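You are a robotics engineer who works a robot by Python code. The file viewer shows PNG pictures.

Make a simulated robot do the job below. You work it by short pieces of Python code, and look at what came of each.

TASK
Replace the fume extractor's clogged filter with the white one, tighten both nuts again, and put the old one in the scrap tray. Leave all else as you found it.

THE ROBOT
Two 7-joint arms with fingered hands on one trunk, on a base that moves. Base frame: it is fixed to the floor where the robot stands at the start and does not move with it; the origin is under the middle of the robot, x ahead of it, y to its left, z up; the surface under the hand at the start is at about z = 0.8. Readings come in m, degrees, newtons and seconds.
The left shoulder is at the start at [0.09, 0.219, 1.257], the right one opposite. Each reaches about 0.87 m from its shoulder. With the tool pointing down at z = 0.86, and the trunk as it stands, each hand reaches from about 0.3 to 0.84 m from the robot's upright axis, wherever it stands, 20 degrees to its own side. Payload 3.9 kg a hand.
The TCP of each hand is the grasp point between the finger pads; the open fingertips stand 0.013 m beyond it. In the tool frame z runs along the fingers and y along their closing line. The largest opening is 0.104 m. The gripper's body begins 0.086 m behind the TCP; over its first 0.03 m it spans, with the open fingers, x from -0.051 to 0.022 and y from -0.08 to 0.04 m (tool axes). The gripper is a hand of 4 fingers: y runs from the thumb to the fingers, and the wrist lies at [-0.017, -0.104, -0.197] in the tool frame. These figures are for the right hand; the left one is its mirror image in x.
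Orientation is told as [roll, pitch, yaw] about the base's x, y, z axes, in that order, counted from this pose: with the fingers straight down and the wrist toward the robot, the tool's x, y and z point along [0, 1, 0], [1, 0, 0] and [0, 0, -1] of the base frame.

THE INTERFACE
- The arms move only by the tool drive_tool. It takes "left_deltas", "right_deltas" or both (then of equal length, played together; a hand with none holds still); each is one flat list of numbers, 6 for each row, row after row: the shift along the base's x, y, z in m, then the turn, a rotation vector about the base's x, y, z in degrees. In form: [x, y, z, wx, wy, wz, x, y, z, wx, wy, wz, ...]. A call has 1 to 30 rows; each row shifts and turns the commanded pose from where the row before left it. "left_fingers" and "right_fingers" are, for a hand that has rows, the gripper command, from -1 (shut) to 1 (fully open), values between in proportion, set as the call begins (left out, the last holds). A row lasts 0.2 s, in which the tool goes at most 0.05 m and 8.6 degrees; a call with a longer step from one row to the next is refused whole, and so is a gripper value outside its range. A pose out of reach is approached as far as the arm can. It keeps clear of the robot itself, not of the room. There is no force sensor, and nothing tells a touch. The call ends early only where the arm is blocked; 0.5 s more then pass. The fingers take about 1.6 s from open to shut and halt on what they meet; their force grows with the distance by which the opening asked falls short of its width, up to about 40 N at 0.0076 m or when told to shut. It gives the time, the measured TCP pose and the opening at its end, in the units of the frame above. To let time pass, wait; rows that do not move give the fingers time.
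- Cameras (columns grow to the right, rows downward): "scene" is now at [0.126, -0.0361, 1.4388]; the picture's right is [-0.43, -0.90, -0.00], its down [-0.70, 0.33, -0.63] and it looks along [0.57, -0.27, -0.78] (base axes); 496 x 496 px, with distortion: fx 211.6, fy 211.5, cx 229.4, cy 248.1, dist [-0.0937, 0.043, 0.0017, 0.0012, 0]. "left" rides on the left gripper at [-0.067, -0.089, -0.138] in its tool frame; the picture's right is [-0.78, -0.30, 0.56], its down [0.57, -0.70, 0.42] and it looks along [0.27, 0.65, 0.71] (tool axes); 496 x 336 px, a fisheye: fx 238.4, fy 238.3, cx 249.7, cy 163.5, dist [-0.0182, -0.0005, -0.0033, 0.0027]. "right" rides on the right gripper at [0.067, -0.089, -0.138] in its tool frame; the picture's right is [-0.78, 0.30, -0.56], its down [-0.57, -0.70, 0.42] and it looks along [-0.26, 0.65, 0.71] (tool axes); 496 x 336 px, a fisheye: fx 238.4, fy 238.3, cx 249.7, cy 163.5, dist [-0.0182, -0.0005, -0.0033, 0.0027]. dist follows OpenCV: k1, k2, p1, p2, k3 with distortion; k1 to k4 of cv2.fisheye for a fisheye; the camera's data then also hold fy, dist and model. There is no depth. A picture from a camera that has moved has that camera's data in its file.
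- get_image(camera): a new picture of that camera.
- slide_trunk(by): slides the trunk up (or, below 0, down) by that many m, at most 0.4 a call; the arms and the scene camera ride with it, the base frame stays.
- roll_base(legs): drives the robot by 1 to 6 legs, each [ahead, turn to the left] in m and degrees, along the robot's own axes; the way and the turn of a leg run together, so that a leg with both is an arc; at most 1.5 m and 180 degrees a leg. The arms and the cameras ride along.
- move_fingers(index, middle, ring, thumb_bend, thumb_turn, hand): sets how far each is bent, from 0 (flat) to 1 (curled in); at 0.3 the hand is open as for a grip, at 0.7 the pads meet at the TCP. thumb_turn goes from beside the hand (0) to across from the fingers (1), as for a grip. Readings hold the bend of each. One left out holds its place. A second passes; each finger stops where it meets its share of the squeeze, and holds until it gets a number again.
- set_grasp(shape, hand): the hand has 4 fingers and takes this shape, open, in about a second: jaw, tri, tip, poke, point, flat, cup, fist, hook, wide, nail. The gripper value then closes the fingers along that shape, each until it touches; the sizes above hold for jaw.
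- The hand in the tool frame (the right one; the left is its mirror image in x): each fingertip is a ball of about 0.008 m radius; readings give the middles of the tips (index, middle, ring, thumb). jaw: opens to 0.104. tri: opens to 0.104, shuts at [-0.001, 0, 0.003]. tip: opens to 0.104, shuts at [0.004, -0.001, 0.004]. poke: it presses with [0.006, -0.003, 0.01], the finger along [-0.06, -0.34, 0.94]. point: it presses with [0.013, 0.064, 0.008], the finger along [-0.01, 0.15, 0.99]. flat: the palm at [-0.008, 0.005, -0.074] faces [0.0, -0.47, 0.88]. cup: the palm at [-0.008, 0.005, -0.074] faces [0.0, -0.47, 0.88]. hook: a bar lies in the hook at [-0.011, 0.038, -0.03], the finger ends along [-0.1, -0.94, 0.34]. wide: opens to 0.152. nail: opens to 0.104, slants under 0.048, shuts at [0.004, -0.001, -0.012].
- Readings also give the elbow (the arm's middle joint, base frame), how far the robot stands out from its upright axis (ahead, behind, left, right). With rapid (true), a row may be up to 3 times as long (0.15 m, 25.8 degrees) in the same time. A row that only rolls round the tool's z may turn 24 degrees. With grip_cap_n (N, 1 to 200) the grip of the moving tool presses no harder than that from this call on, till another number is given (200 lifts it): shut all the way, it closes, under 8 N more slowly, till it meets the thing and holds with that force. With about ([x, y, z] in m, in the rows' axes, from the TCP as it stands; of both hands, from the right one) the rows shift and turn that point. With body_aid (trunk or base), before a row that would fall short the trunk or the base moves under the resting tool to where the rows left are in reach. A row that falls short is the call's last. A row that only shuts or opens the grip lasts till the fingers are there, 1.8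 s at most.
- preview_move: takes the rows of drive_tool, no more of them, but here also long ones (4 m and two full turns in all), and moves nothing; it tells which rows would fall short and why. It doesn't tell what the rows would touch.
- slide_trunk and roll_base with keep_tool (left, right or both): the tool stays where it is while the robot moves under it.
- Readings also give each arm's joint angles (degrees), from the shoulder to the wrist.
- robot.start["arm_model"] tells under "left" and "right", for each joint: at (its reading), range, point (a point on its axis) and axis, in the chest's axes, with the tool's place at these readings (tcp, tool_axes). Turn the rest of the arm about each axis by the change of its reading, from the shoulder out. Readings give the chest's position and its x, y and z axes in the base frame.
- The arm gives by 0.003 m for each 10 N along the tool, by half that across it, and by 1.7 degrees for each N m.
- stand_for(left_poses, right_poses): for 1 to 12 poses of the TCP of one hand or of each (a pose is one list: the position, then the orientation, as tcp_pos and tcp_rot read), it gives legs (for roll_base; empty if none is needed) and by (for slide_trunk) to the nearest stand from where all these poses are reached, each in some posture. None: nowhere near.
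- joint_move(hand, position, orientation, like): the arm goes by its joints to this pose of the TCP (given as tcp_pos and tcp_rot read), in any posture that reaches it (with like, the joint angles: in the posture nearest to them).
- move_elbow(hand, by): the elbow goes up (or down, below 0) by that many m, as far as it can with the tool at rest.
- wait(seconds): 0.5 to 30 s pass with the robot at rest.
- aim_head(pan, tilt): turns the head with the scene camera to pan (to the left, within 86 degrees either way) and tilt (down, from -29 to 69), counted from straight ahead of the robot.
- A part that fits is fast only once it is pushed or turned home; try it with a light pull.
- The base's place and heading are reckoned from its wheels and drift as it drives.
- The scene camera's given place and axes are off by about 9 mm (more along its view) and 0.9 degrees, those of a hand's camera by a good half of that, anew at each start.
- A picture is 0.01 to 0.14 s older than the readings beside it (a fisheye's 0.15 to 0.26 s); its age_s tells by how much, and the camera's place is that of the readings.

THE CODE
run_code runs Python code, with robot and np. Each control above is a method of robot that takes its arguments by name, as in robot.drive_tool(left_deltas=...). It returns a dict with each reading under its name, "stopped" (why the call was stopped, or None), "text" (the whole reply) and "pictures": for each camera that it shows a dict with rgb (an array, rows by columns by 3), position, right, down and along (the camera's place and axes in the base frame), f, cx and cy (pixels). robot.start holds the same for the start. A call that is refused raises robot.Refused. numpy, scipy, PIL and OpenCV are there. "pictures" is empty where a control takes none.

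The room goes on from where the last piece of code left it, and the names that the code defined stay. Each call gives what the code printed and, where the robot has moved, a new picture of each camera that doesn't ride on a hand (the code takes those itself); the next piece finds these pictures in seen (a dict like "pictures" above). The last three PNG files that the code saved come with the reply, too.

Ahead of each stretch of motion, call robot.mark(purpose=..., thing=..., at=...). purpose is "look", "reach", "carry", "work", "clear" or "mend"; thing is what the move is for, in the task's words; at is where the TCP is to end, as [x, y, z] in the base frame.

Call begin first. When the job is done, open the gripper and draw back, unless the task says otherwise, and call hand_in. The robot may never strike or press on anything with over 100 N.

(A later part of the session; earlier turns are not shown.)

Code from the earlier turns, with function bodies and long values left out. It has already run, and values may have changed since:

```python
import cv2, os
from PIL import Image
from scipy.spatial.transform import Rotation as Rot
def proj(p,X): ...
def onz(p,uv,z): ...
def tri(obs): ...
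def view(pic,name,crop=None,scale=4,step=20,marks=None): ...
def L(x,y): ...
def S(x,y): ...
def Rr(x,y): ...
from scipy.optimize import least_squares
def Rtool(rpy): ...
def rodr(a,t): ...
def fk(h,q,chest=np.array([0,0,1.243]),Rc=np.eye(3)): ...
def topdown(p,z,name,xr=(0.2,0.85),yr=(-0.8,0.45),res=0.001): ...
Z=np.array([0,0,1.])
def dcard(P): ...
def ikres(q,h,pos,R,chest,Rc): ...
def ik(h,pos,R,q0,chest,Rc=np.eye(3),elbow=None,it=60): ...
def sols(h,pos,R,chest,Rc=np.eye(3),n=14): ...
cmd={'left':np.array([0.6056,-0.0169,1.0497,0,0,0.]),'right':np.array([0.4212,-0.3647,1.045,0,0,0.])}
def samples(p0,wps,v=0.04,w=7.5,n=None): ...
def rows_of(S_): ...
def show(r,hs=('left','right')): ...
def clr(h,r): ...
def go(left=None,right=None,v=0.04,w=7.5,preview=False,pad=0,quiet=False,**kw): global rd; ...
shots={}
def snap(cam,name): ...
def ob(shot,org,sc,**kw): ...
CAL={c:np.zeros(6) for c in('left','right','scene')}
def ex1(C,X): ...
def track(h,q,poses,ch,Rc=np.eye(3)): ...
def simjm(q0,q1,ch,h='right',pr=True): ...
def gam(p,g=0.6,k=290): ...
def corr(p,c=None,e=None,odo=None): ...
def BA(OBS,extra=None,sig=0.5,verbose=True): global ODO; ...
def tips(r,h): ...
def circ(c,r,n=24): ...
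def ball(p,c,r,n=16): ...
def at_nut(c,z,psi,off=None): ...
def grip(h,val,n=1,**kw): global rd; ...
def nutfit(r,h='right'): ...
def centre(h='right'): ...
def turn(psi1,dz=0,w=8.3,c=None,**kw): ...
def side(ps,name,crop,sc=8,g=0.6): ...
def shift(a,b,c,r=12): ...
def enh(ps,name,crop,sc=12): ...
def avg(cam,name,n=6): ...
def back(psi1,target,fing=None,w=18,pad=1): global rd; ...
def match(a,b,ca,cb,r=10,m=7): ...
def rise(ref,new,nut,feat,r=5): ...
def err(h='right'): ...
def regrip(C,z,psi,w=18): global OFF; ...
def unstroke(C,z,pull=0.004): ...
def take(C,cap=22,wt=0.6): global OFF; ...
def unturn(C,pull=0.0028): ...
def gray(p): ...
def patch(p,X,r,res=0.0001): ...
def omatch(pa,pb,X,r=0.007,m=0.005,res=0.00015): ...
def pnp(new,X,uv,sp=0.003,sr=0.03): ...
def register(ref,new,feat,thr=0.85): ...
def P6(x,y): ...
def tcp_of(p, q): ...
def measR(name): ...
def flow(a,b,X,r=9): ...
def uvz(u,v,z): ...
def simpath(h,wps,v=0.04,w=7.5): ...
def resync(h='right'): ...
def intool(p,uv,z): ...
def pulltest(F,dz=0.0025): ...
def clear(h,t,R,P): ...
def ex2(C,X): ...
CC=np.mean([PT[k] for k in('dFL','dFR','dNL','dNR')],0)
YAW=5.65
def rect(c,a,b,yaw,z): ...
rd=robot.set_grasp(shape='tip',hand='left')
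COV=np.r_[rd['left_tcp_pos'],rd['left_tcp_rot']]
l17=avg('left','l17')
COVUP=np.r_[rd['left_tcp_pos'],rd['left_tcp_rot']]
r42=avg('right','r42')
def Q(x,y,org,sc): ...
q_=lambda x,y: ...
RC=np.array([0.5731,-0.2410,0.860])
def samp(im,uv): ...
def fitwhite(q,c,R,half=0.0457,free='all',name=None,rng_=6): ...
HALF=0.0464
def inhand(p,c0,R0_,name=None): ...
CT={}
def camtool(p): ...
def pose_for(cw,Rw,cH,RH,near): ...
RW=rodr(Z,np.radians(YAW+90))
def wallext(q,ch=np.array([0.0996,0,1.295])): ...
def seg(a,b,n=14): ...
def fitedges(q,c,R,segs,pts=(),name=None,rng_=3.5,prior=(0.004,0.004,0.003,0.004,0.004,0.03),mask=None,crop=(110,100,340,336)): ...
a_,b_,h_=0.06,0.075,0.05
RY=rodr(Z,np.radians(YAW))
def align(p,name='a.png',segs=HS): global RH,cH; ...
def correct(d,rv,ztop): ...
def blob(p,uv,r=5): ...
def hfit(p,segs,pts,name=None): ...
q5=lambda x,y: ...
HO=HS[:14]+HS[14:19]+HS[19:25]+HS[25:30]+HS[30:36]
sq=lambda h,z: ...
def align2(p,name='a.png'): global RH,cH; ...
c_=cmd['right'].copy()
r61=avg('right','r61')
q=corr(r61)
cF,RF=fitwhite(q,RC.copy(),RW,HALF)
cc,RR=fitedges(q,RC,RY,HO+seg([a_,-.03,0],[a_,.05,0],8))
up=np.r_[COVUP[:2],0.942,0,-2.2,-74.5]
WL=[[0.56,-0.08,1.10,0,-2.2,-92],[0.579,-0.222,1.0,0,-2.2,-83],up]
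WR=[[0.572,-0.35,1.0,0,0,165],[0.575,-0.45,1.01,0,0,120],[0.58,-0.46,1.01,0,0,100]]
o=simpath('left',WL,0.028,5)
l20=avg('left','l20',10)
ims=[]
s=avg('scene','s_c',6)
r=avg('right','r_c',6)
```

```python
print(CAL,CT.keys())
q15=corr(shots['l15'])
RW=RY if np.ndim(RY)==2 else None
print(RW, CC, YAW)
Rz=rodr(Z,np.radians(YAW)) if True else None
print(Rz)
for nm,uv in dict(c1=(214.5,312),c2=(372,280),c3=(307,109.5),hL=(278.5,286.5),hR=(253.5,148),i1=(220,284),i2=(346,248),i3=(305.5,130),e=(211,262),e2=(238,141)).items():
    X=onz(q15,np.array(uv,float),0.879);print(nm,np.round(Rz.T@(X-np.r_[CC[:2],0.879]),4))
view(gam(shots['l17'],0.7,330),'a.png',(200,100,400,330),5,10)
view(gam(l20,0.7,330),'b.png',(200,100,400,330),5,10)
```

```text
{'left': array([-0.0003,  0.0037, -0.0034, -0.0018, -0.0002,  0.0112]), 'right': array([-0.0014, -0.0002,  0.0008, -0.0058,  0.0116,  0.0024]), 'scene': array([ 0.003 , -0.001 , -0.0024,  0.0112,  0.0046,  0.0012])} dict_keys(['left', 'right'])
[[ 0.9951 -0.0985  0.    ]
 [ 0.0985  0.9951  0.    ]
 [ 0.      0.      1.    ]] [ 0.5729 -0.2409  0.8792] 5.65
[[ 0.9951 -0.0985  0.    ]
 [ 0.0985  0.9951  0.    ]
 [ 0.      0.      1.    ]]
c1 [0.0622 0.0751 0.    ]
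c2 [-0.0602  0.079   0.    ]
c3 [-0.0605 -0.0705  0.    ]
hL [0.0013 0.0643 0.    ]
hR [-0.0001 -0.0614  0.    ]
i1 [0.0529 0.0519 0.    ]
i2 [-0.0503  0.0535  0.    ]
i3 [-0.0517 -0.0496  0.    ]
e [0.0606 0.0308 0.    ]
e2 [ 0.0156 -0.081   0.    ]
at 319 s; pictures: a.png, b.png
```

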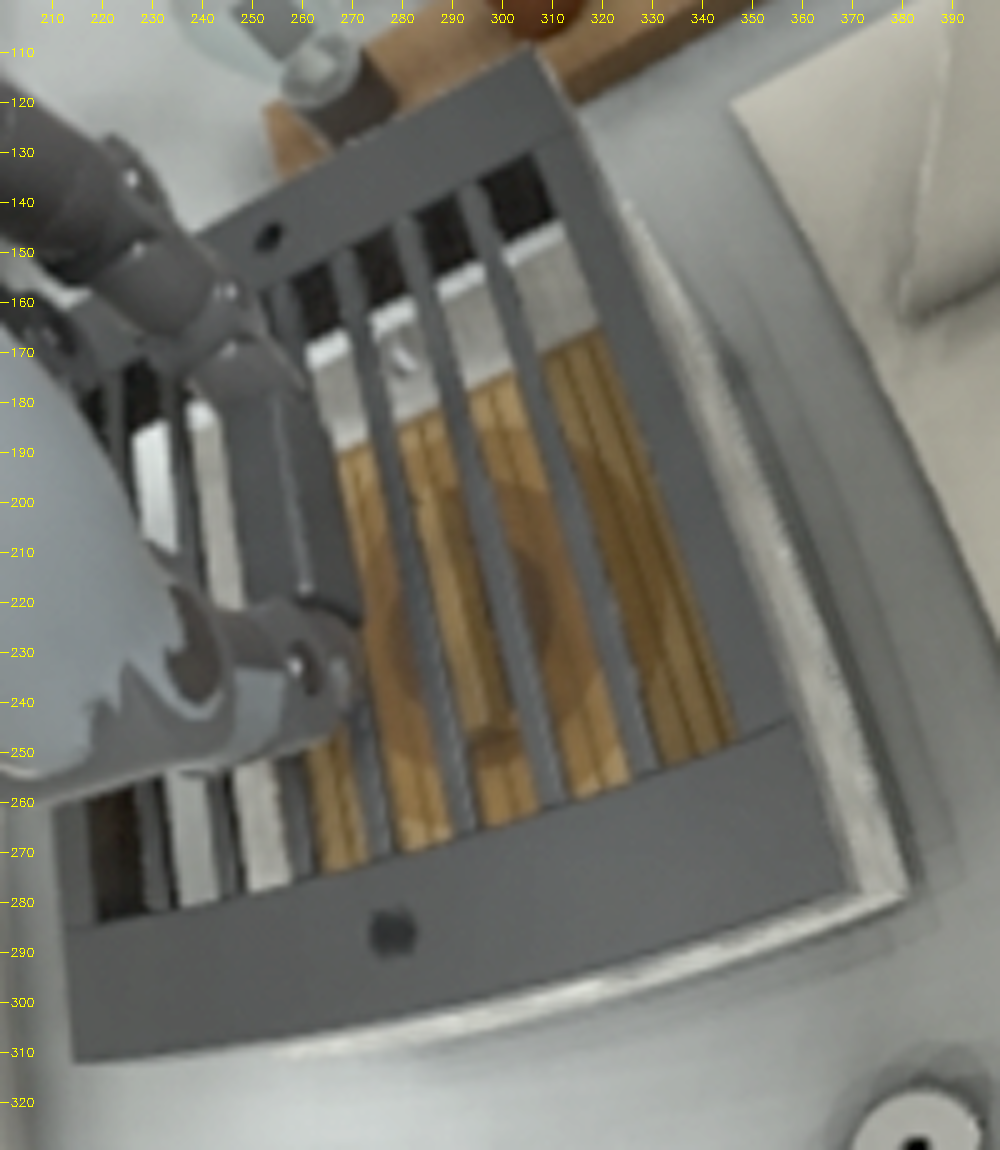

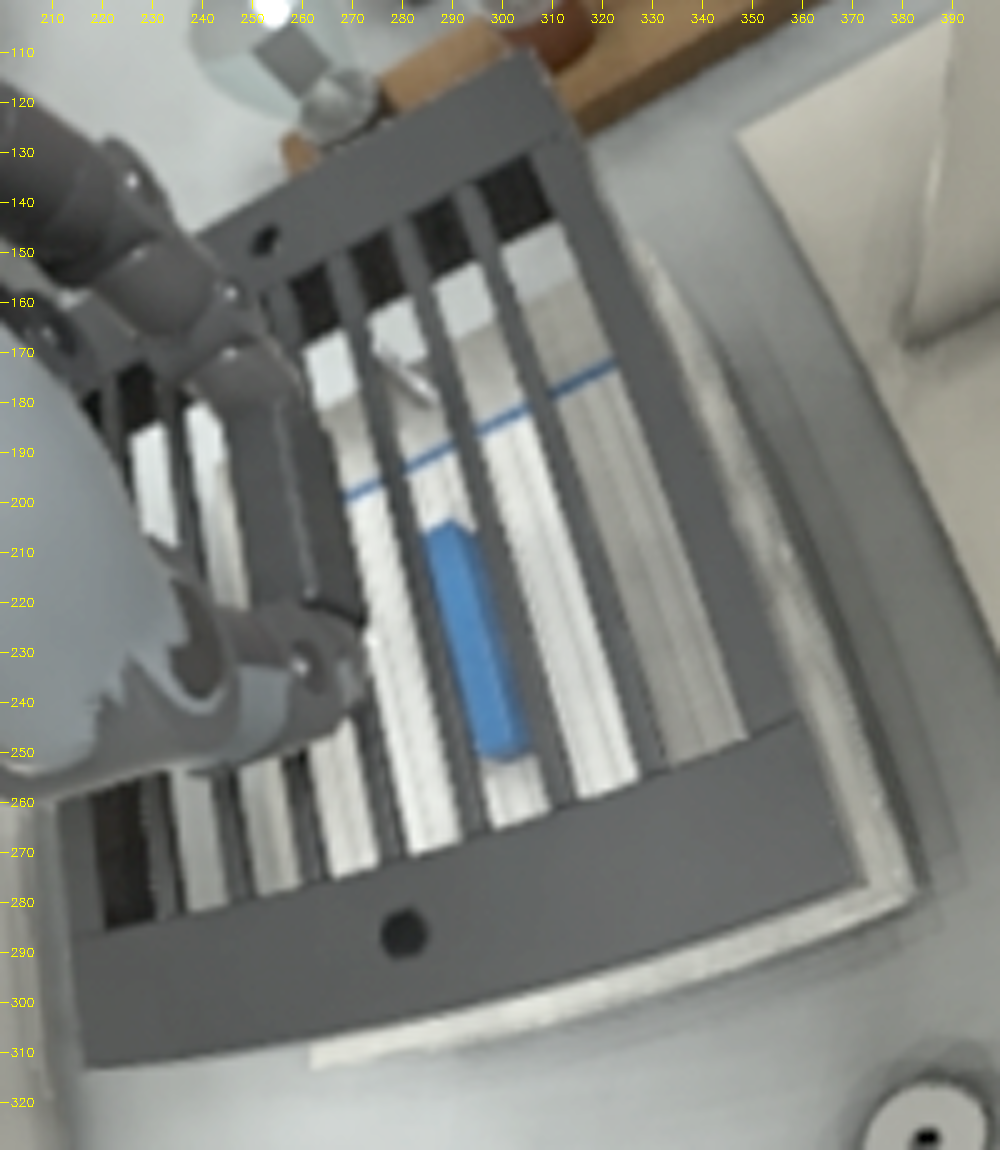

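```python
def dblob(p,uv,r=7):
    g=gray(p);x,y=int(round(uv[0])),int(round(uv[1]));w=-g[y-r:y+r+1,x-r:x+r+1].astype(float);bg=np.percentile(w,30);w=np.clip((w-bg)/(w.max()-bg)-0.3,0,0.4);Y,X=np.mgrid[-r:r+1,-r:r+1]
    return np.array([x+(w*X).sum()/w.sum(),y+(w*Y).sum()/w.sum()])
CS=seg((0.060,0.035,0),(0.060,0.072,0),10)+seg((0.057,0.075,0),(-0.057,0.075,0),24)+seg((-0.060,0.07,0),(-0.060,-0.03,0),20)+seg((-0.055,-0.075,0),(0.005,-0.075,0),14)+seg((-0.051,0.047,0),(-0.051,-0.02,0),12)
for x_ in (0.034,0.0205,0.007,-0.006,-0.019,-0.032,-0.046): CS+=seg((x_-0.001,0.0505,0),(x_+0.001,0.0505,0),2)
def coverfit(name,pic=None,holes=True):
    p=shots[name];q=corr(p);c0=np.r_[CC[:2],0.879]+np.array(p['rd']['left_tcp_pos'])-COV[:3]+[0.0005,0.002,0]
    pts=[]
    if holes:
        hL=dblob(p,(279.5,286.5));hR=dblob(p,(253,147.5),5);print('  holes',hL,hR);pts=[(np.array([0,0.0626,0]),hL),(np.array([0,-0.0626,0]),hR)]
    c,R=c0,RY
    for k in range(2): c,R=fitedges(q,c,R,CS,pts,pic,crop=(200,100,400,330))
    print(name,np.round(c,4),np.round(Rot.from_matrix(R).as_euler('xyz',degrees=True),2));return c,R
F15=coverfit('l15',holes=False);F16=coverfit('l16',holes=False);F17=coverfit('l17','a.png');F17b=coverfit('l17',holes=False);F20=coverfit('l20','b.png');F20b=coverfit('l20',holes=False)
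```

```text
edges n 82 med 0.31
  edges n 83 med 0.30
l15 [ 0.5709 -0.239   0.8825] [2.07 2.49 4.76]
  edges n 75 med 0.52
  edges n 72 med 0.49
l16 [ 0.5736 -0.2402  0.8873] [-1.48  0.16  4.14]
  holes [278.0488 286.1858] [253.4378 147.054 ]
  edges n 89 med 0.45
  edges n 88 med 0.44
l17 [ 0.5737 -0.2387  0.9154] [-0.4 -1.   4.5]
  edges n 76 med 0.26
  edges n 77 med 0.24
l17 [ 0.5724 -0.2394  0.9112] [-2.87  0.01  4.75]
  holes [280.2465 286.2902] [252.5094 147.72  ]
  edges n 87 med 0.25
  edges n 87 med 0.24
l20 [ 0.5709 -0.2401  0.9285] [-0.48 -1.61  4.86]
  edges n 84 med 0.26
  edges n 88 med 0.27
l20 [ 0.5709 -0.24    0.9284] [-0.47 -1.61  4.84]
at 319 s; pictures: a.png, b.png
```

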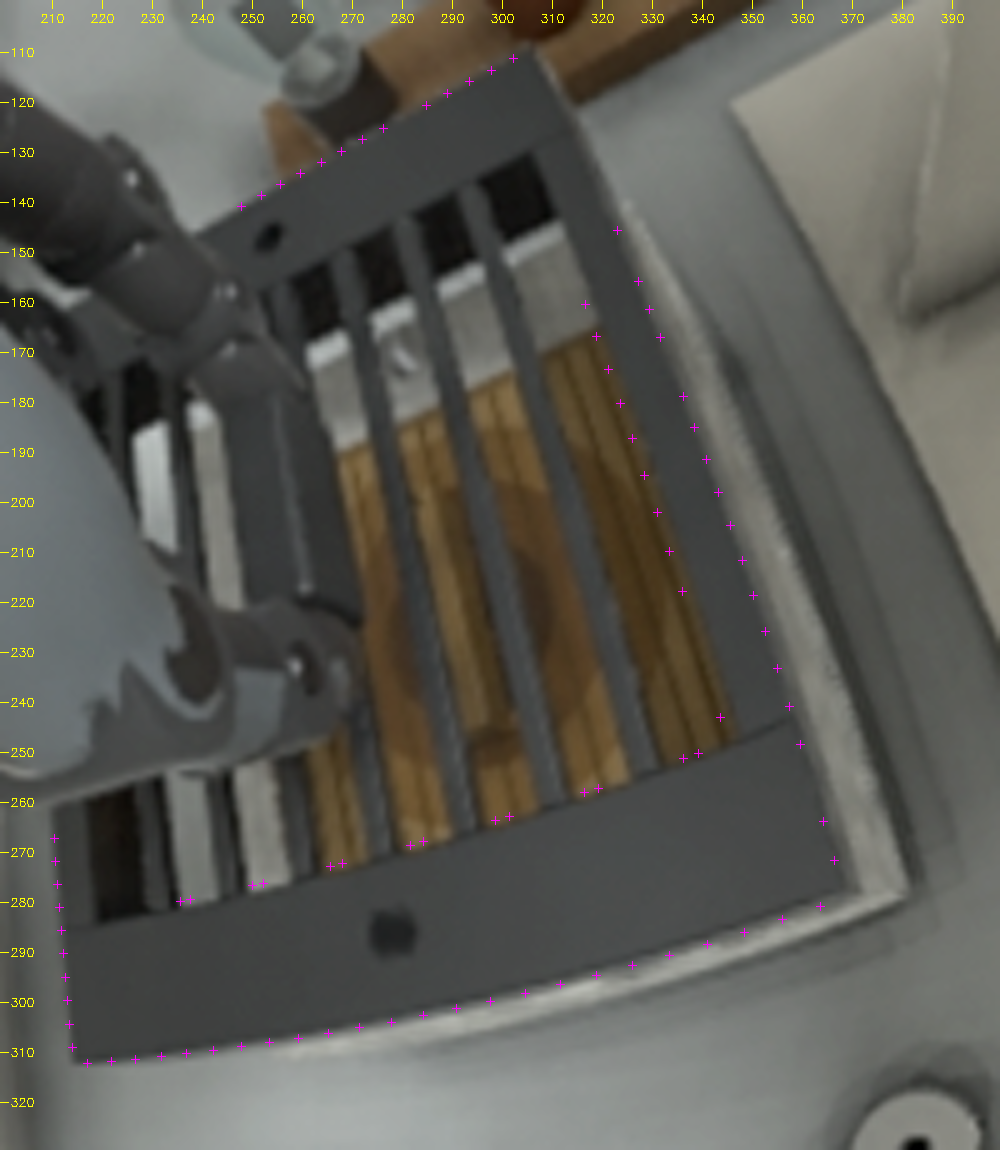

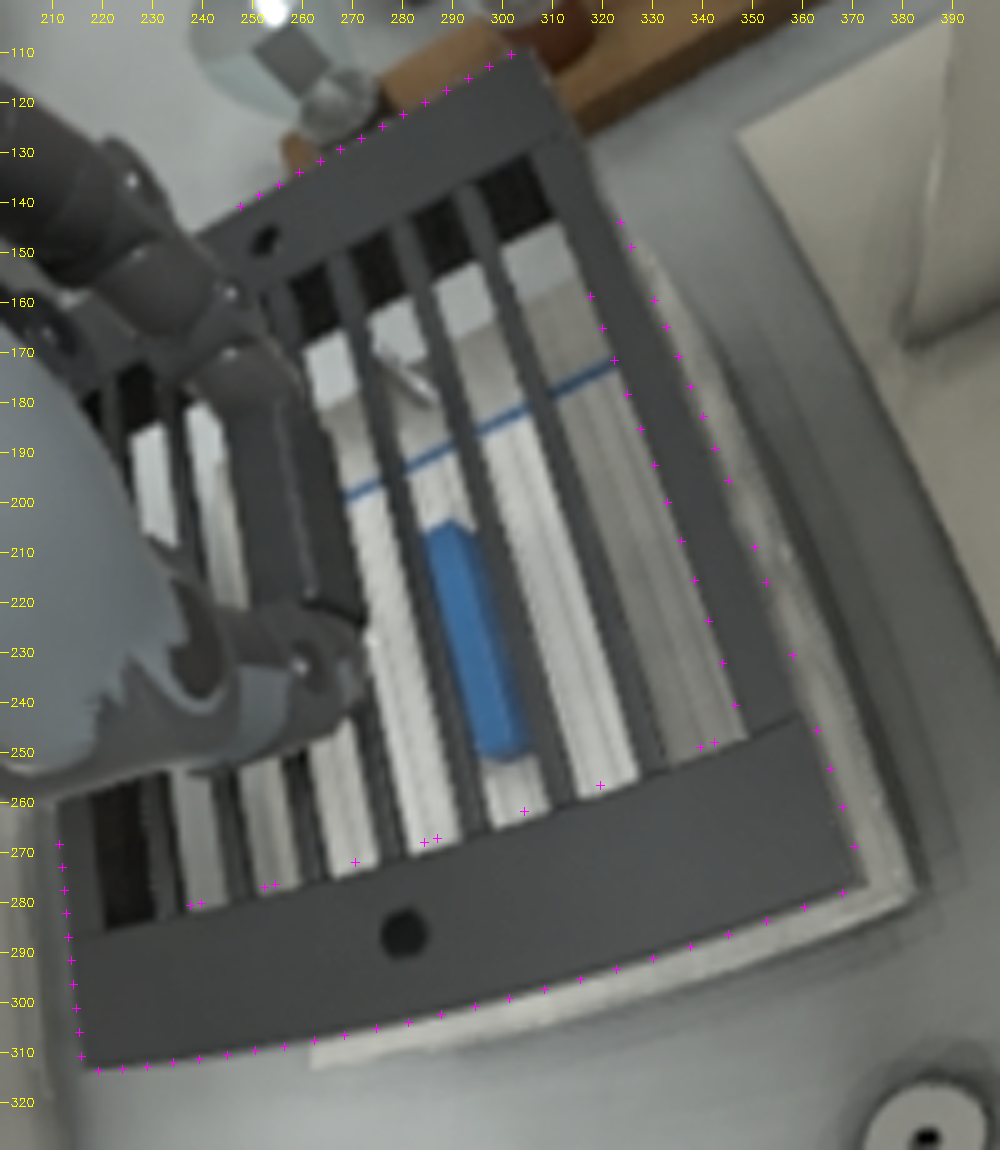

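```python
p16=shots['l16'];q16=corr(p16)
tL=blob(p16,(279,287),4);tR=blob(p16,(253.5,148.3),3);print(tL,tR)
SLw=onz(q16,tL,0.8886);SRw=onz(q16,tR,0.8886);print('studs',SLw,SRw,np.linalg.norm(SLw-SRw))
def holesw(name,q=None):
    p=shots[name];q=corr(p) if q is None else q
    # plane of the cover top: fixed distance along the tool axis
    z=0.8886+p['rd']['left_tcp_pos'][2]-0.9034
    a=onz(q,dblob(p,(279.5,286.5)),z);b=onz(q,dblob(p,(253,147.5),5),z);return a,b
for n in('l17','l20'):
    a,b=holesw(n);print(n,np.round((a-SLw)*1e3,2),np.round((b-SRw)*1e3,2),np.linalg.norm(a-b))
view(gam(shots['l17'],0.8,290),'a.png',None,3,20)
view(gam(p16,0.8,290),'b.png',(235,125,315,305),7,10)
```

```text
[278.8731 286.6582] [253.856 148.544]
studs [ 0.5692 -0.1776  0.8886] [ 0.58   -0.3028  0.8886] 0.12567998851611378
l17 [ 0.03  1.03 25.7 ] [-0.15 -1.04 25.7 ] 0.12773552028823693
l20 [-2.1  -0.33 38.1 ] [-1.03 -2.81 38.1 ] 0.12824661848415747
at 319 s; pictures: a.png, b.png
```

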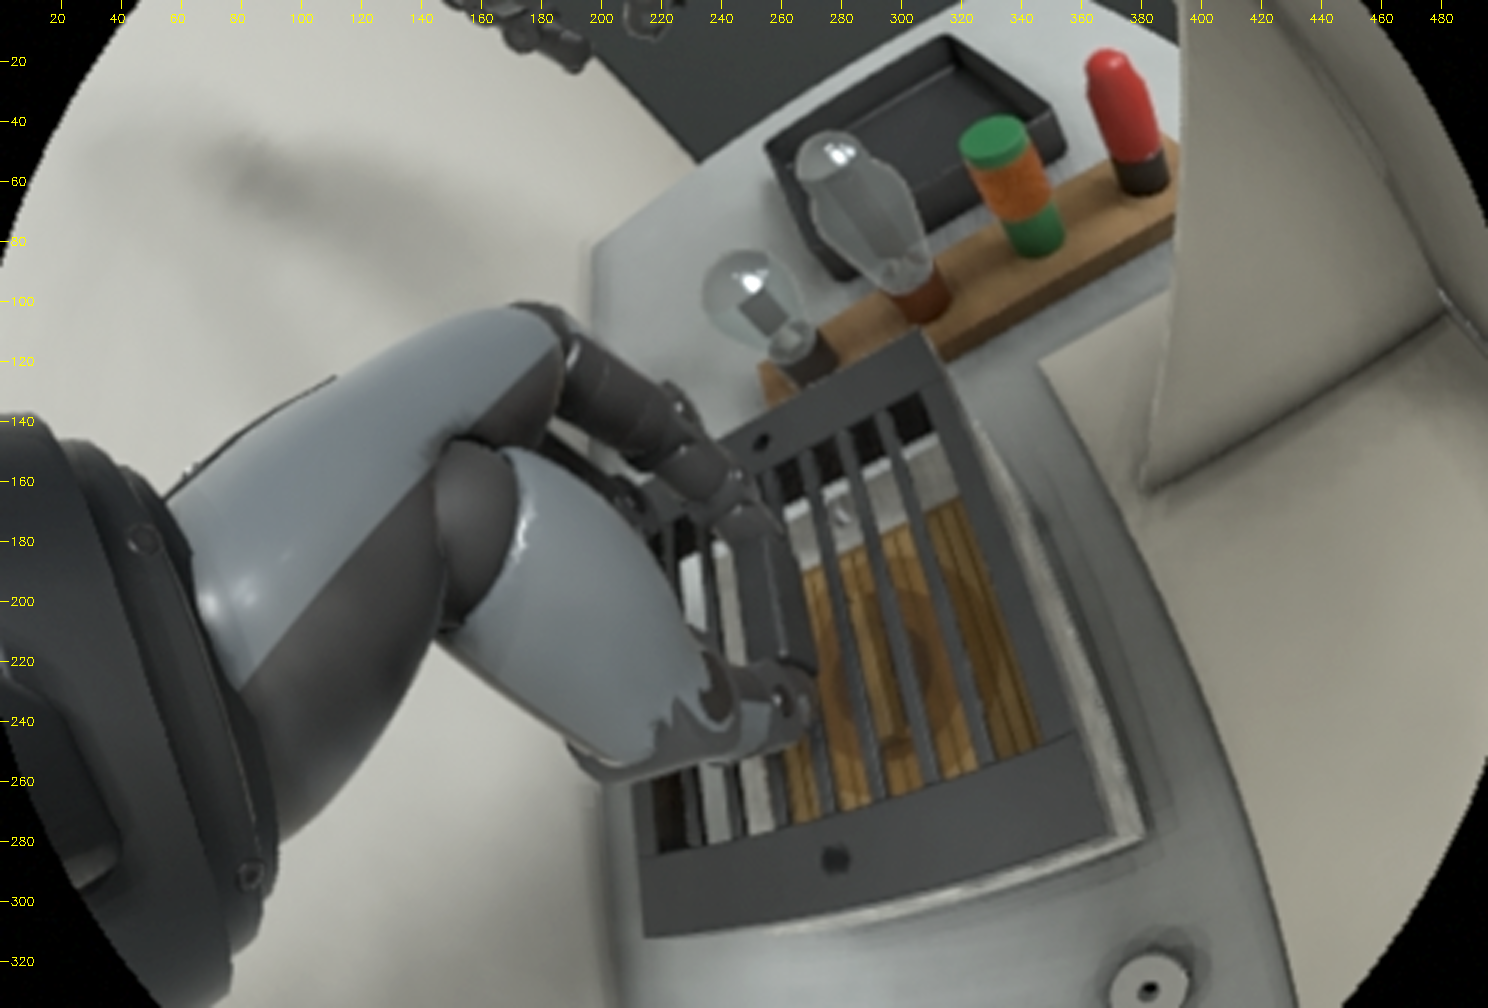

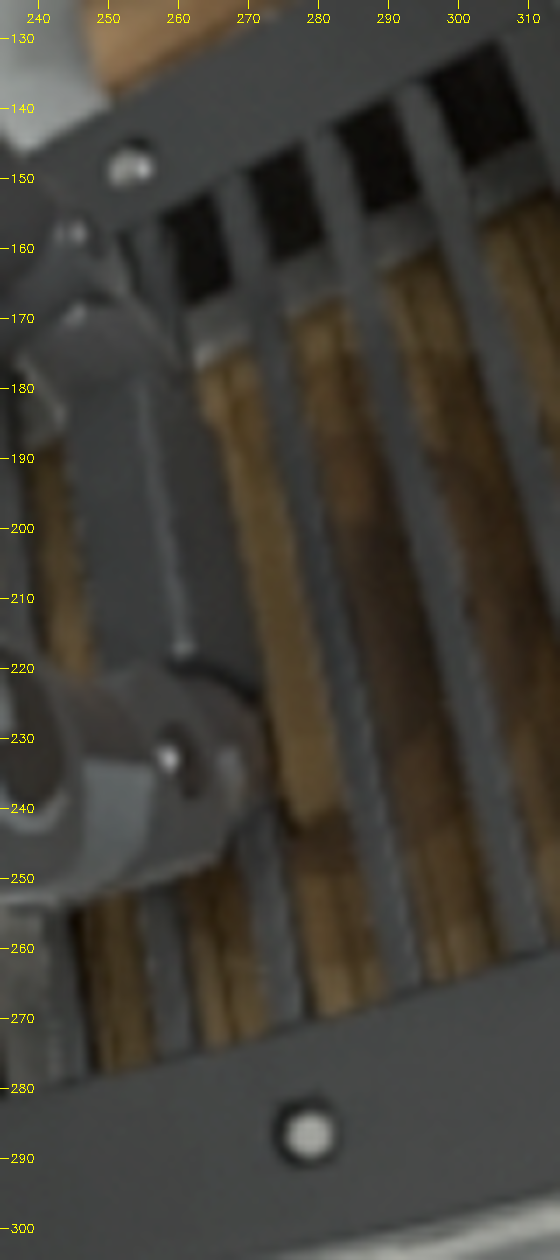

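```python
robot.mark(purpose='carry',thing='cover',at=[0.5792,-0.2386,0.894])
go(left=[[0.5791,-0.2386,0.9291,-0.2,-2.1,-74.9]],v=0.005,pad=2)
l21=avg('left','l21',10)
for n in('l17','l21'):
    a,b=holesw(n);print(n,np.round((a-SLw)*1e3,2),np.round((b-SRw)*1e3,2),np.linalg.norm(a-b))
def statics(n0,n1,pts):
    g0=np.clip(gray(gam(shots[n0],0.7,300)),0,255).astype(np.float32);g1=np.clip(gray(gam(shots[n1],0.7,300)),0,255).astype(np.float32)
    out=[]
    for (u,v,r) in pts:
        T=g0[v-r:v+r+1,u-r:u+r+1];T=T if T.shape==(2*r+1,2*r+1) else g0[v-r:,u-r:u+r+1]
        Wm=np.array([[1,0,u-r],[0,1,v-r]],np.float32)
        try:
            cc,Wm=cv2.findTransformECC(T,g1,Wm,cv2.MOTION_TRANSLATION,(3,100,1e-6),None,1)
            out.append([u,v,Wm[0,2]-(u-r),Wm[1,2]-(v-r),cc])
        except cv2.error: out.append([u,v,np.nan,np.nan,0])
    return np.array(out)
SP=[(347,121,7),(382,162,7),(331,47,12),(369,24,10),(345,78,9),(379,58,8),(306,100,6),(257,50,6),(315,14,6),(352,47,6),(383,325,9),(479,98,8),(200,84,8),(280,88,6),(379,279,4),(250,96,10)]
o=statics('l17','l21',SP);print(o)
ims=[]
for n in ['l17','l21']:
    view(gam(shots[n],0.7,330),'t.png',(200,100,400,336),4,10);ims.append(np.array(Image.open('t.png')))
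Image.fromarray(np.hstack(ims)).save('a.png')
```

```text
t 321.0 stopped None chest [0.0999, -0.0004, 1.2983]
  left [0.5796, -0.2388, 0.9292] [-0.4, -2.2, -74.7] w 0.0291 elb [0.4684, 0.1805, 1.232] q [76.9, 11.3, -89.8, 61.7, -85.0, 30.9, 164.9] clr 0.039
l17 [ 0.03  1.03 25.7 ] [-0.15 -1.04 25.7 ] 0.12773552028823693
l21 [ 0.36  0.06 25.8 ] [ 1.12 -1.87 25.8 ] 0.1276625117246117
[[347.     121.      -1.014   -0.4056   0.9906]
 [382.     162.      -0.8075  -1.0775   0.943 ]
 [331.      47.      -0.2978   0.2115   0.7637]
 [369.      24.      -1.8718  -0.1432   0.9981]
 [345.      78.      -1.2005  -0.1951   0.973 ]
 [379.      58.      -1.7362  -0.3682   0.9878]
 [306.     100.      -1.1938  -0.0476   0.9968]
 [257.      50.      -1.8095   0.829    0.9975]
 [315.      14.      -2.1672   0.6482   0.9979]
 [352.      47.      -1.8876   0.1452   0.9972]
 [383.     325.       2.0454  -1.5895   0.9938]
 [479.      98.      -1.917   -1.6722   0.9641]
 [200.      84.      -1.8527   1.2346   0.9786]
 [280.      88.      -1.3624   0.2932   0.993 ]
 [379.     279.       1.1412  -1.6219   0.9885]
 [250.      96.      -1.1094   0.3242   0.9811]]
at 321 s; pictures: scene, t.png, a.png
```

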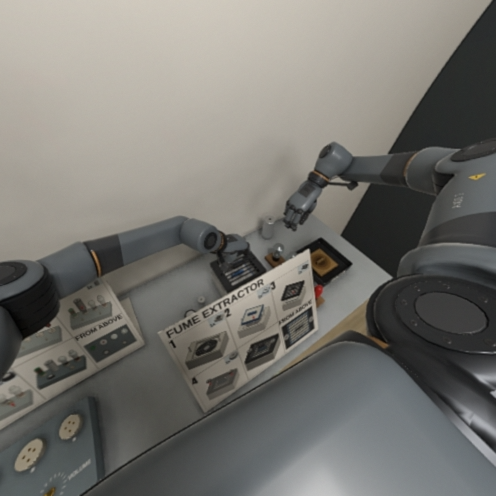

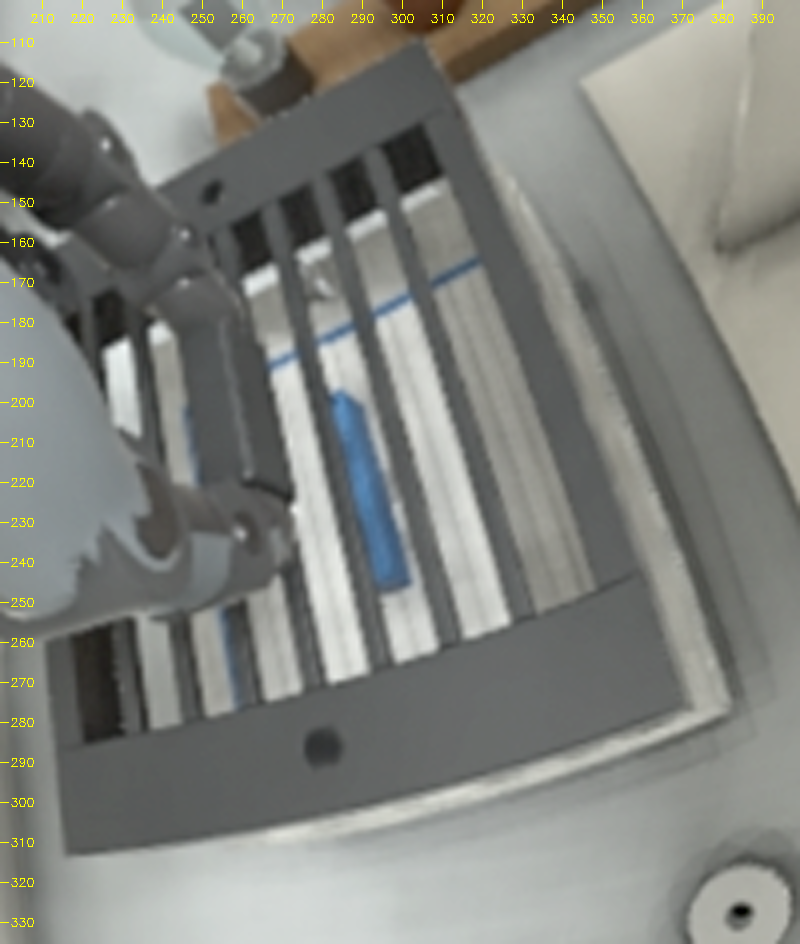

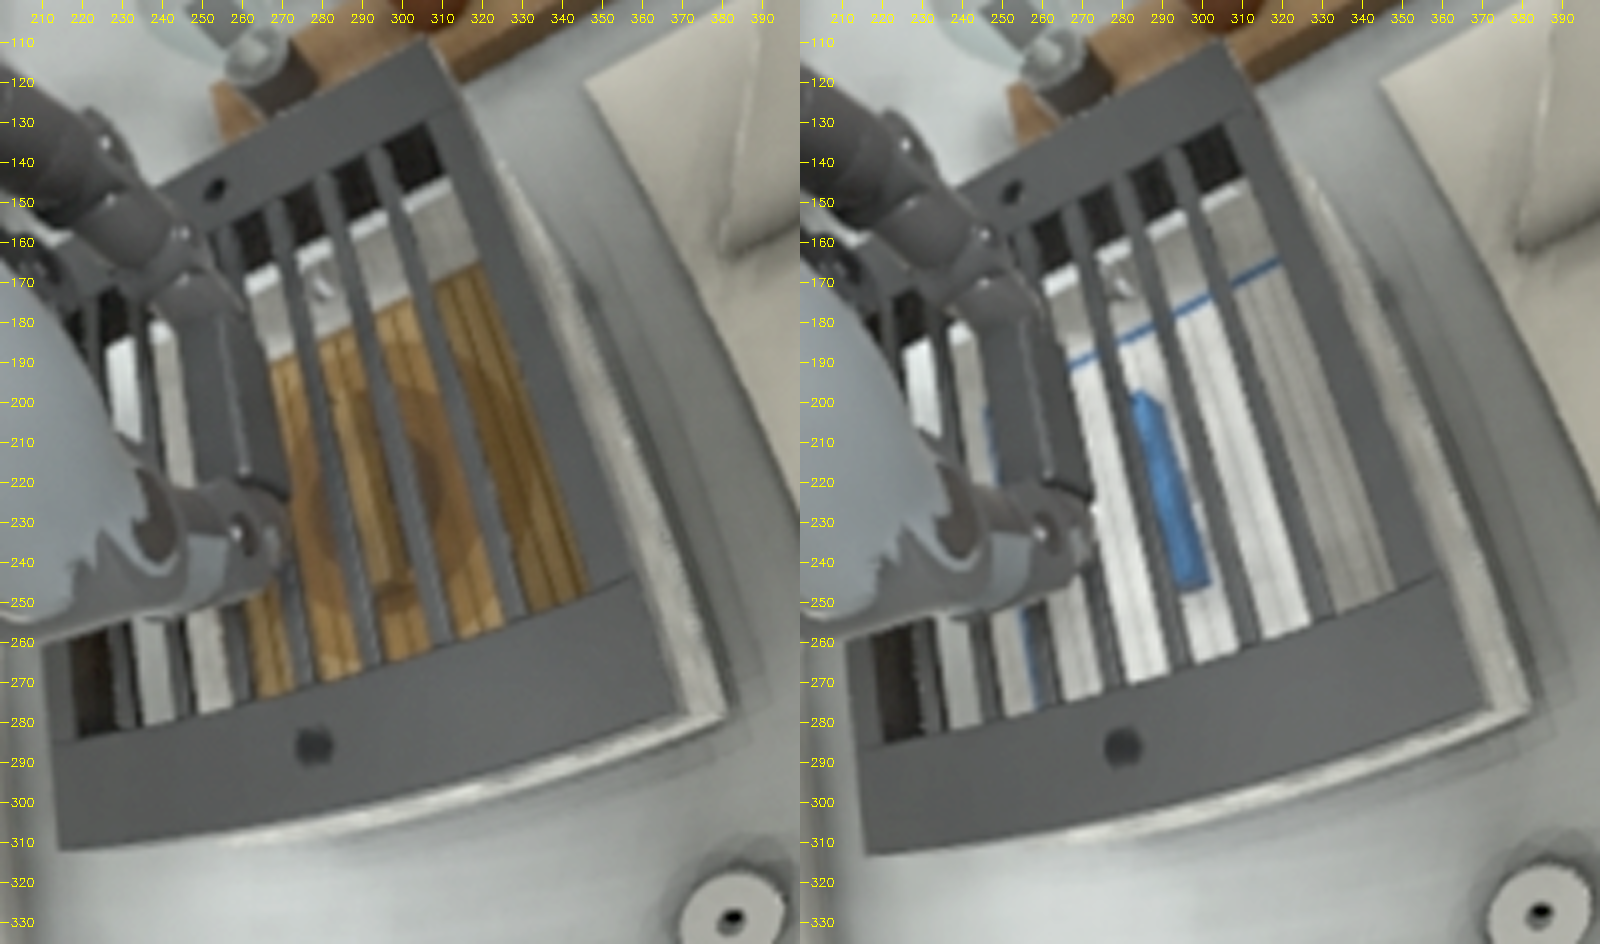

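```python
q17=corr(shots['l17']);q21=corr(l21)
ZS=[0.805,0.805,0.90,0.90,0.825,0.825,0.825,0.835,0.835,0.835,0.815,0.805,0.801,0.801,0.801,0.87]
XS=np.array([onz(q17,o[i,:2],ZS[i]) for i in range(len(o))])
use=np.array([0,1,3,4,5,6,7,8,9,10,11,12,13,15])
def moved(q,x):
    q=dict(q);R=Rot.from_rotvec(x[3:]).as_matrix();c=np.array([0.579,-0.24,0.91]);q['position']=c+R@(q['position']-c)+x[:3]
    for k in('right','down','along'): q[k]=R@q[k]
    return q
f=lambda x:np.r_[((proj(moved(q21,x),XS[use])-(o[use,:2]+o[use,2:4]))/0.15).ravel(),x/np.array([.0007]*3+[.004]*3)]
r=least_squares(f,np.zeros(6),loss='soft_l1',x_scale=1e-3);print(r.x[:3]*1e3,np.degrees(r.x[3:]));q21b=moved(q21,r.x)
print(np.round(proj(q21b,XS)-(o[:,:2]+o[:,2:4]),2))
a0,b0=holesw('l17');a,b=holesw('l21',q21b);print('holes rel. to l17',(a-a0)*1e3,(b-b0)*1e3)
print(statics('l17','l21',[(280,171,4)]), proj(q21b,onz(q17,np.array([280.,171]),0.865))-[280,171])
# housing edges in both
HB=seg((0.02,0.075,0),(-0.056,0.075,0),14)+seg((-0.060,0.07,0),(-0.060,-0.03,0),20)
def edgeoff(p,q,P0,P1,n=12):
    lum=np.sqrt(gray(p));X=np.linspace(P0,P1,n);uv=proj(q,X);t=np.gradient(uv,axis=0);nn=np.c_[t[:,1],-t[:,0]];nn/=np.linalg.norm(nn,axis=1)[:,None]
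    ds=np.arange(-3,3.01,.1);G=uv[:,None]+ds[None,:,None]*nn[:,None];g=np.abs(samp(lum,G-0.7*nn[:,None])-samp(lum,G+0.7*nn[:,None]));return np.round(ds[g.argmax(1)],1)
for A,B in [((272,310),(376,280.5)),((380,275),(338,168))]:
    P0=onz(q17,np.array(A,float),0.801);P1=onz(q17,np.array(B,float),0.801)
    print(edgeoff(shots['l17'],q17,P0,P1));print(edgeoff(l21,q21b,P0,P1))
```

```text
[-0.2615  1.7224  0.0256] [-0.0572  0.1752 -0.0073]
[[-0.04 -0.03]
 [ 0.24 -0.04]
 [-1.05 -0.39]
 [ 0.12 -0.08]
 [-0.27  0.02]
 [-0.05  0.06]
 [-0.01  0.09]
 [-0.   -0.02]
 [ 0.06 -0.07]
 [ 0.1  -0.15]
 [-0.03 -0.06]
 [ 0.03  0.03]
 [ 0.03  0.03]
 [-0.13  0.18]
 [ 0.01  0.13]
 [-0.03  0.07]]
holes rel. to l17 [0.086  0.7494 0.1   ] [1.0686 0.8237 0.1   ]
[[280.     171.       0.2105  -0.045    0.9232]] [-0.1226 -0.3442]
[ 3.   3.  -0.6 -0.7 -0.2 -0.5 -0.4 -0.6 -0.3 -0.5 -0.3 -0.5]
[ 3.   3.  -0.2 -0.7 -0.5 -0.2 -0.7 -0.6 -0.3 -0.4 -0.4 -0.4]
[-0.7 -1.1 -1.  -1.8 -1.8 -1.7 -1.5 -1.8 -2.3 -2.3 -2.9 -2.7]
[-0.8 -1.2 -1.1 -1.9 -1.9 -1.7 -2.3 -2.4 -2.5 -2.6 -2.5 -2.7]
at 321 s; pictures: none, as the robot has not moved
```

```python
names=['l15','l16','l17','l21','l20'];QS={n:corr(shots[n]) for n in names}
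G={n:gray(gam(shots[n],0.7,300)).astype(np.float32) for n in names}
def track(n0,n1,u,v,r,X):
    # predicted affine from a small horizontal patch
    B=np.array([[u-r,v-r],[u+r,v-r],[u-r,v+r]],float);P=proj(QS[n1],onz(QS[n0],B,X[2]));A=cv2.getAffineTransform((B-[u-r,v-r]).astype(np.float32),P.astype(np.float32))
    Y_,X_=np.mgrid[0:2*r+1,0:2*r+1];T=G[n0][v-r:v+r+1,u-r:u+r+1];base=np.stack([A[0,0]*X_+A[0,1]*Y_+A[0,2],A[1,0]*X_+A[1,1]*Y_+A[1,2]],-1)
    def sc(d):
        W_=base+d;m=(W_[...,1]>1)&(W_[...,1]<334);I=samp(G[n1],W_)
        return -np.corrcoef(I[m],T[m])[0,1] if m.mean()>0.6 else 0
    ds=[(a,b) for a in np.arange(-3,3.1,.5) for b in np.arange(-3,3.1,.5)];d=np.array(ds[int(np.argmin([sc(np.array(d)) for d in ds]))])
    for st in(.2,.05):
        ds=[d+[a,b] for a in np.arange(-3,4)*st for b in np.arange(-3,4)*st];d=ds[int(np.argmin([sc(e) for e in ds]))]
    return base[r,r]+d,-sc(d)
obs=[]
for i,(u,v,r_) in enumerate(SP):
    if i==2: continue
    for k,n in enumerate(names):
        if n=='l17': obs.append((k,i,np.array([u,v],float)));continue
        uv,c=track('l17',n,u,v,r_,XS[i])
        if c>0.93: obs.append((k,i,uv))
print(len(obs))
def fba(x):
    C=x[:30].reshape(5,6);X=XS+x[30:].reshape(-1,3);qs=[moved(QS[n],C[k]) for k,n in enumerate(names)]
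    return np.r_[np.ravel([(proj(qs[k],X[i])-uv)/0.15 for k,i,uv in obs]),(C/np.array([.0005]*3+[.002]*3)).ravel(),x[30:]/0.02]
r=least_squares(fba,np.zeros(30+3*len(XS)),loss='soft_l1',x_scale=1e-3);C_=r.x[:30].reshape(5,6);print(np.round(np.c_[C_[:,:3]*1e3,np.degrees(C_[:,3:])],2),np.median(np.abs(r.fun[:2*len(obs)]))*0.15)
QB={n:moved(QS[n],C_[k]) for k,n in enumerate(names)}
for zt in(0.8886,0.8915):
  S1=onz(QB['l16'],tL,zt-0.0015);S2=onz(QB['l16'],tR,zt-0.0015)
  for n in('l17','l21'):
    p=shots[n];z=zt+p['rd']['left_tcp_pos'][2]-0.9034
    a=onz(QB[n],dblob(p,(279.5,286.5)),z);b=onz(QB[n],dblob(p,(253,147.5),5),z);print(zt,n,np.round((a-S1)*1e3,2)[:2],np.round((b-S2)*1e3,2)[:2])
# in-hand shift of the cover's features between l17 and l16/l15/l21
CP=[(215,310,5),(358,243,6),(262,276,7),(305,131,6),(280,143,7),(222,283,6),(294,268,7)]
for n in('l15','l16','l21'): print(n,np.round(statics('l17',n,CP)[:,2:],2).tolist())
```

```text
67
[[ 1.14 -0.02  0.24 -0.05 -0.01 -0.03]
 [-0.38  0.26  0.18 -0.01 -0.04  0.04]
 [-0.03 -0.86 -0.54  0.04 -0.06 -0.02]
 [-0.4   0.8  -0.26  0.03  0.06 -0.02]
 [ 0.22 -0.21  0.24 -0.01  0.06  0.03]] 0.04443483027986872
0.8886 l17 [-0.74  0.13] [-1.27 -0.04]
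0.8886 l21 [-0.6   0.78] [-0.17  0.51]
0.8915 l17 [-0.75  0.14] [-1.27 -0.  ]
0.8915 l21 [-0.56  0.8 ] [-0.14  0.56]
l15 [[0.56, -0.04, 0.98], [0.38, -0.41, 0.96], [-2.33, -1.83, 0.35], [-0.55, -0.35, 1.0], [-0.09, -0.4, 0.98], [0.5, 0.23, 0.99], [-0.81, -0.88, 0.49]]
l16 [[-0.33, 0.22, 0.99], [1.58, -0.93, 0.93], [nan, nan, 0.0], [-0.35, 0.28, 1.0], [0.08, 0.08, 0.99], [-0.05, 0.12, 0.99], [nan, nan, 0.0]]
l21 [[1.56, 1.2, 0.99], [0.9, -0.3, 0.99], [0.08, 1.23, 0.78], [-0.69, 0.26, 1.0], [-0.54, 0.39, 0.99], [1.45, 1.27, 1.0], [1.35, 0.63, 0.8]]
at 321 s; pictures: none, as the robot has not moved
```

```python
c=cmd['left'].copy();c[:2]+=[0.0005,-0.0006]
w1=c.copy();w1[2]=0.9265;w2=c.copy();w2[2]=0.918
go(left=[w1,w2],v=0.0018,pad=2)
l22=avg('left','l22',8)
print(np.round(statics('l21','l22',CP+[(280,286,7),(253,148,5)])[:,2:],2).tolist())
view(gam(l22,0.7,330),'a.png',(200,100,400,336),4,10)
```

```text
t 323.3 stopped None chest [0.0999, -0.0004, 1.2983]
  left [0.5788, -0.2402, 0.9175] [-0.4, -2.2, -74.7] w 0.0292 elb [0.4658, 0.1746, 1.2276] q [75.6, 10.3, -90.1, 60.0, -84.9, 30.3, 163.5] clr 0.041
[[0.14, 0.13, 0.99], [-0.2, -0.21, 0.98], [0.34, -0.16, 0.98], [-0.13, -0.28, 0.99], [-0.09, -0.0, 1.0], [0.09, -0.01, 1.0], [-0.18, -0.3, 0.99], [-0.14, 0.17, 0.99], [0.38, 0.03, 0.97]]
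at 323 s; pictures: scene, a.png
```

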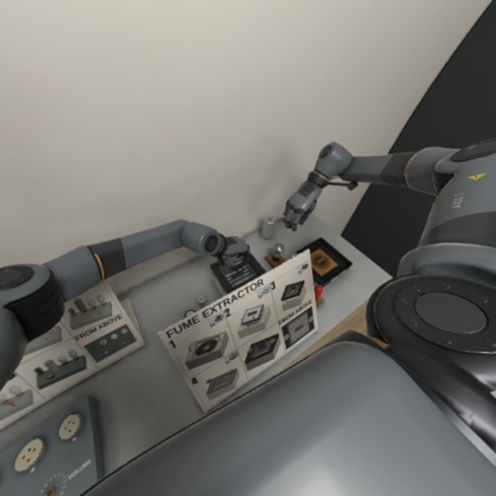

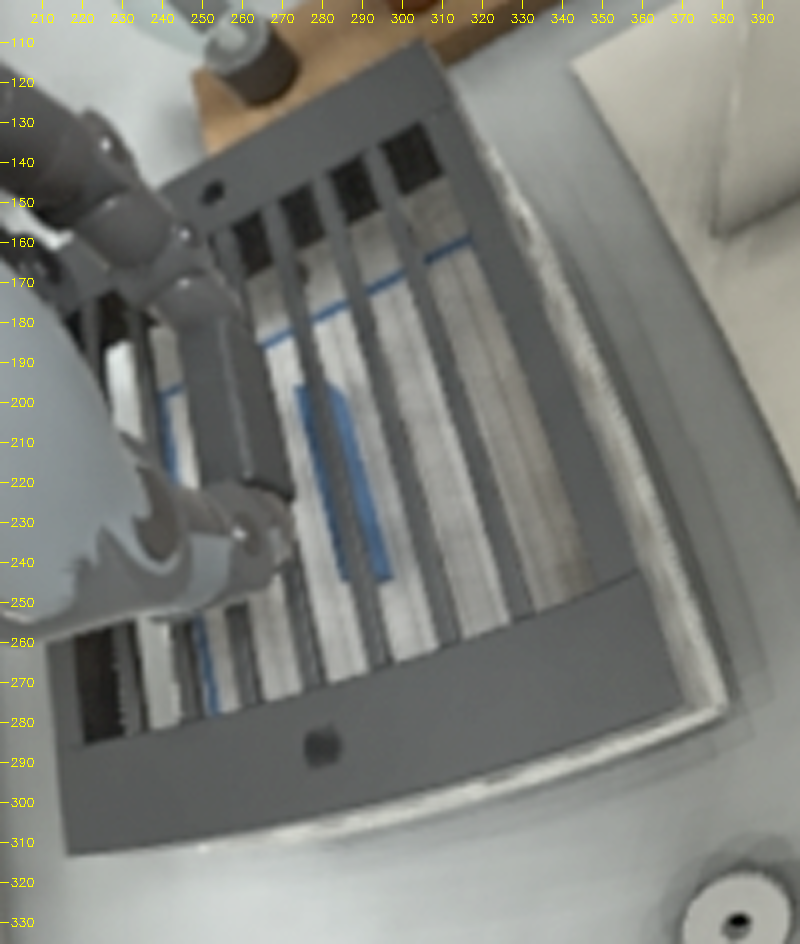

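```python
w=cmd['left'].copy();w[2]=0.8938
go(left=[w],v=0.0035,pad=2)
l23=avg('left','l23',8)
print(np.round(statics('l21','l23',CP)[:,2:],2).tolist())
print(np.round(statics('l15','l23',[(275,286,9),(250,146,6)]+CP)[:,2:],2).tolist())
ims=[]
for n in ['l15','l23']:
    view(gam(shots[n],0.7,330),'t.png',(200,100,400,336),4,10);ims.append(np.array(Image.open('t.png')))
Image.fromarray(np.hstack(ims)).save('a.png')
import os;os.remove('t.png')
```

```text
t 325.7 stopped None chest [0.0999, -0.0004, 1.2983]
  left [0.5797, -0.2399, 0.8937] [-0.4, -2.2, -74.7] w 0.0292 elb [0.4588, 0.1718, 1.2103] q [72.8, 8.3, -90.4, 56.5, -84.4, 29.0, 160.1] clr 0.051
[[0.22, 0.34, 0.98], [1.08, -0.69, 0.94], [-0.08, -1.49, 0.96], [-0.18, -0.24, 0.99], [0.04, -0.09, 1.0], [0.2, -0.01, 1.0], [-0.67, -2.16, 0.98]]
[[2.44, 0.7, 0.99], [-0.43, 0.88, 0.99], [1.35, 1.38, 1.0], [0.6, -2.48, 0.97], [nan, nan, 0.0], [-0.32, 0.43, 0.99], [-0.4, 0.72, 0.99], [1.09, 1.02, 0.99], [13.71, 5.31, 0.32]]
at 326 s; pictures: scene, a.png
```

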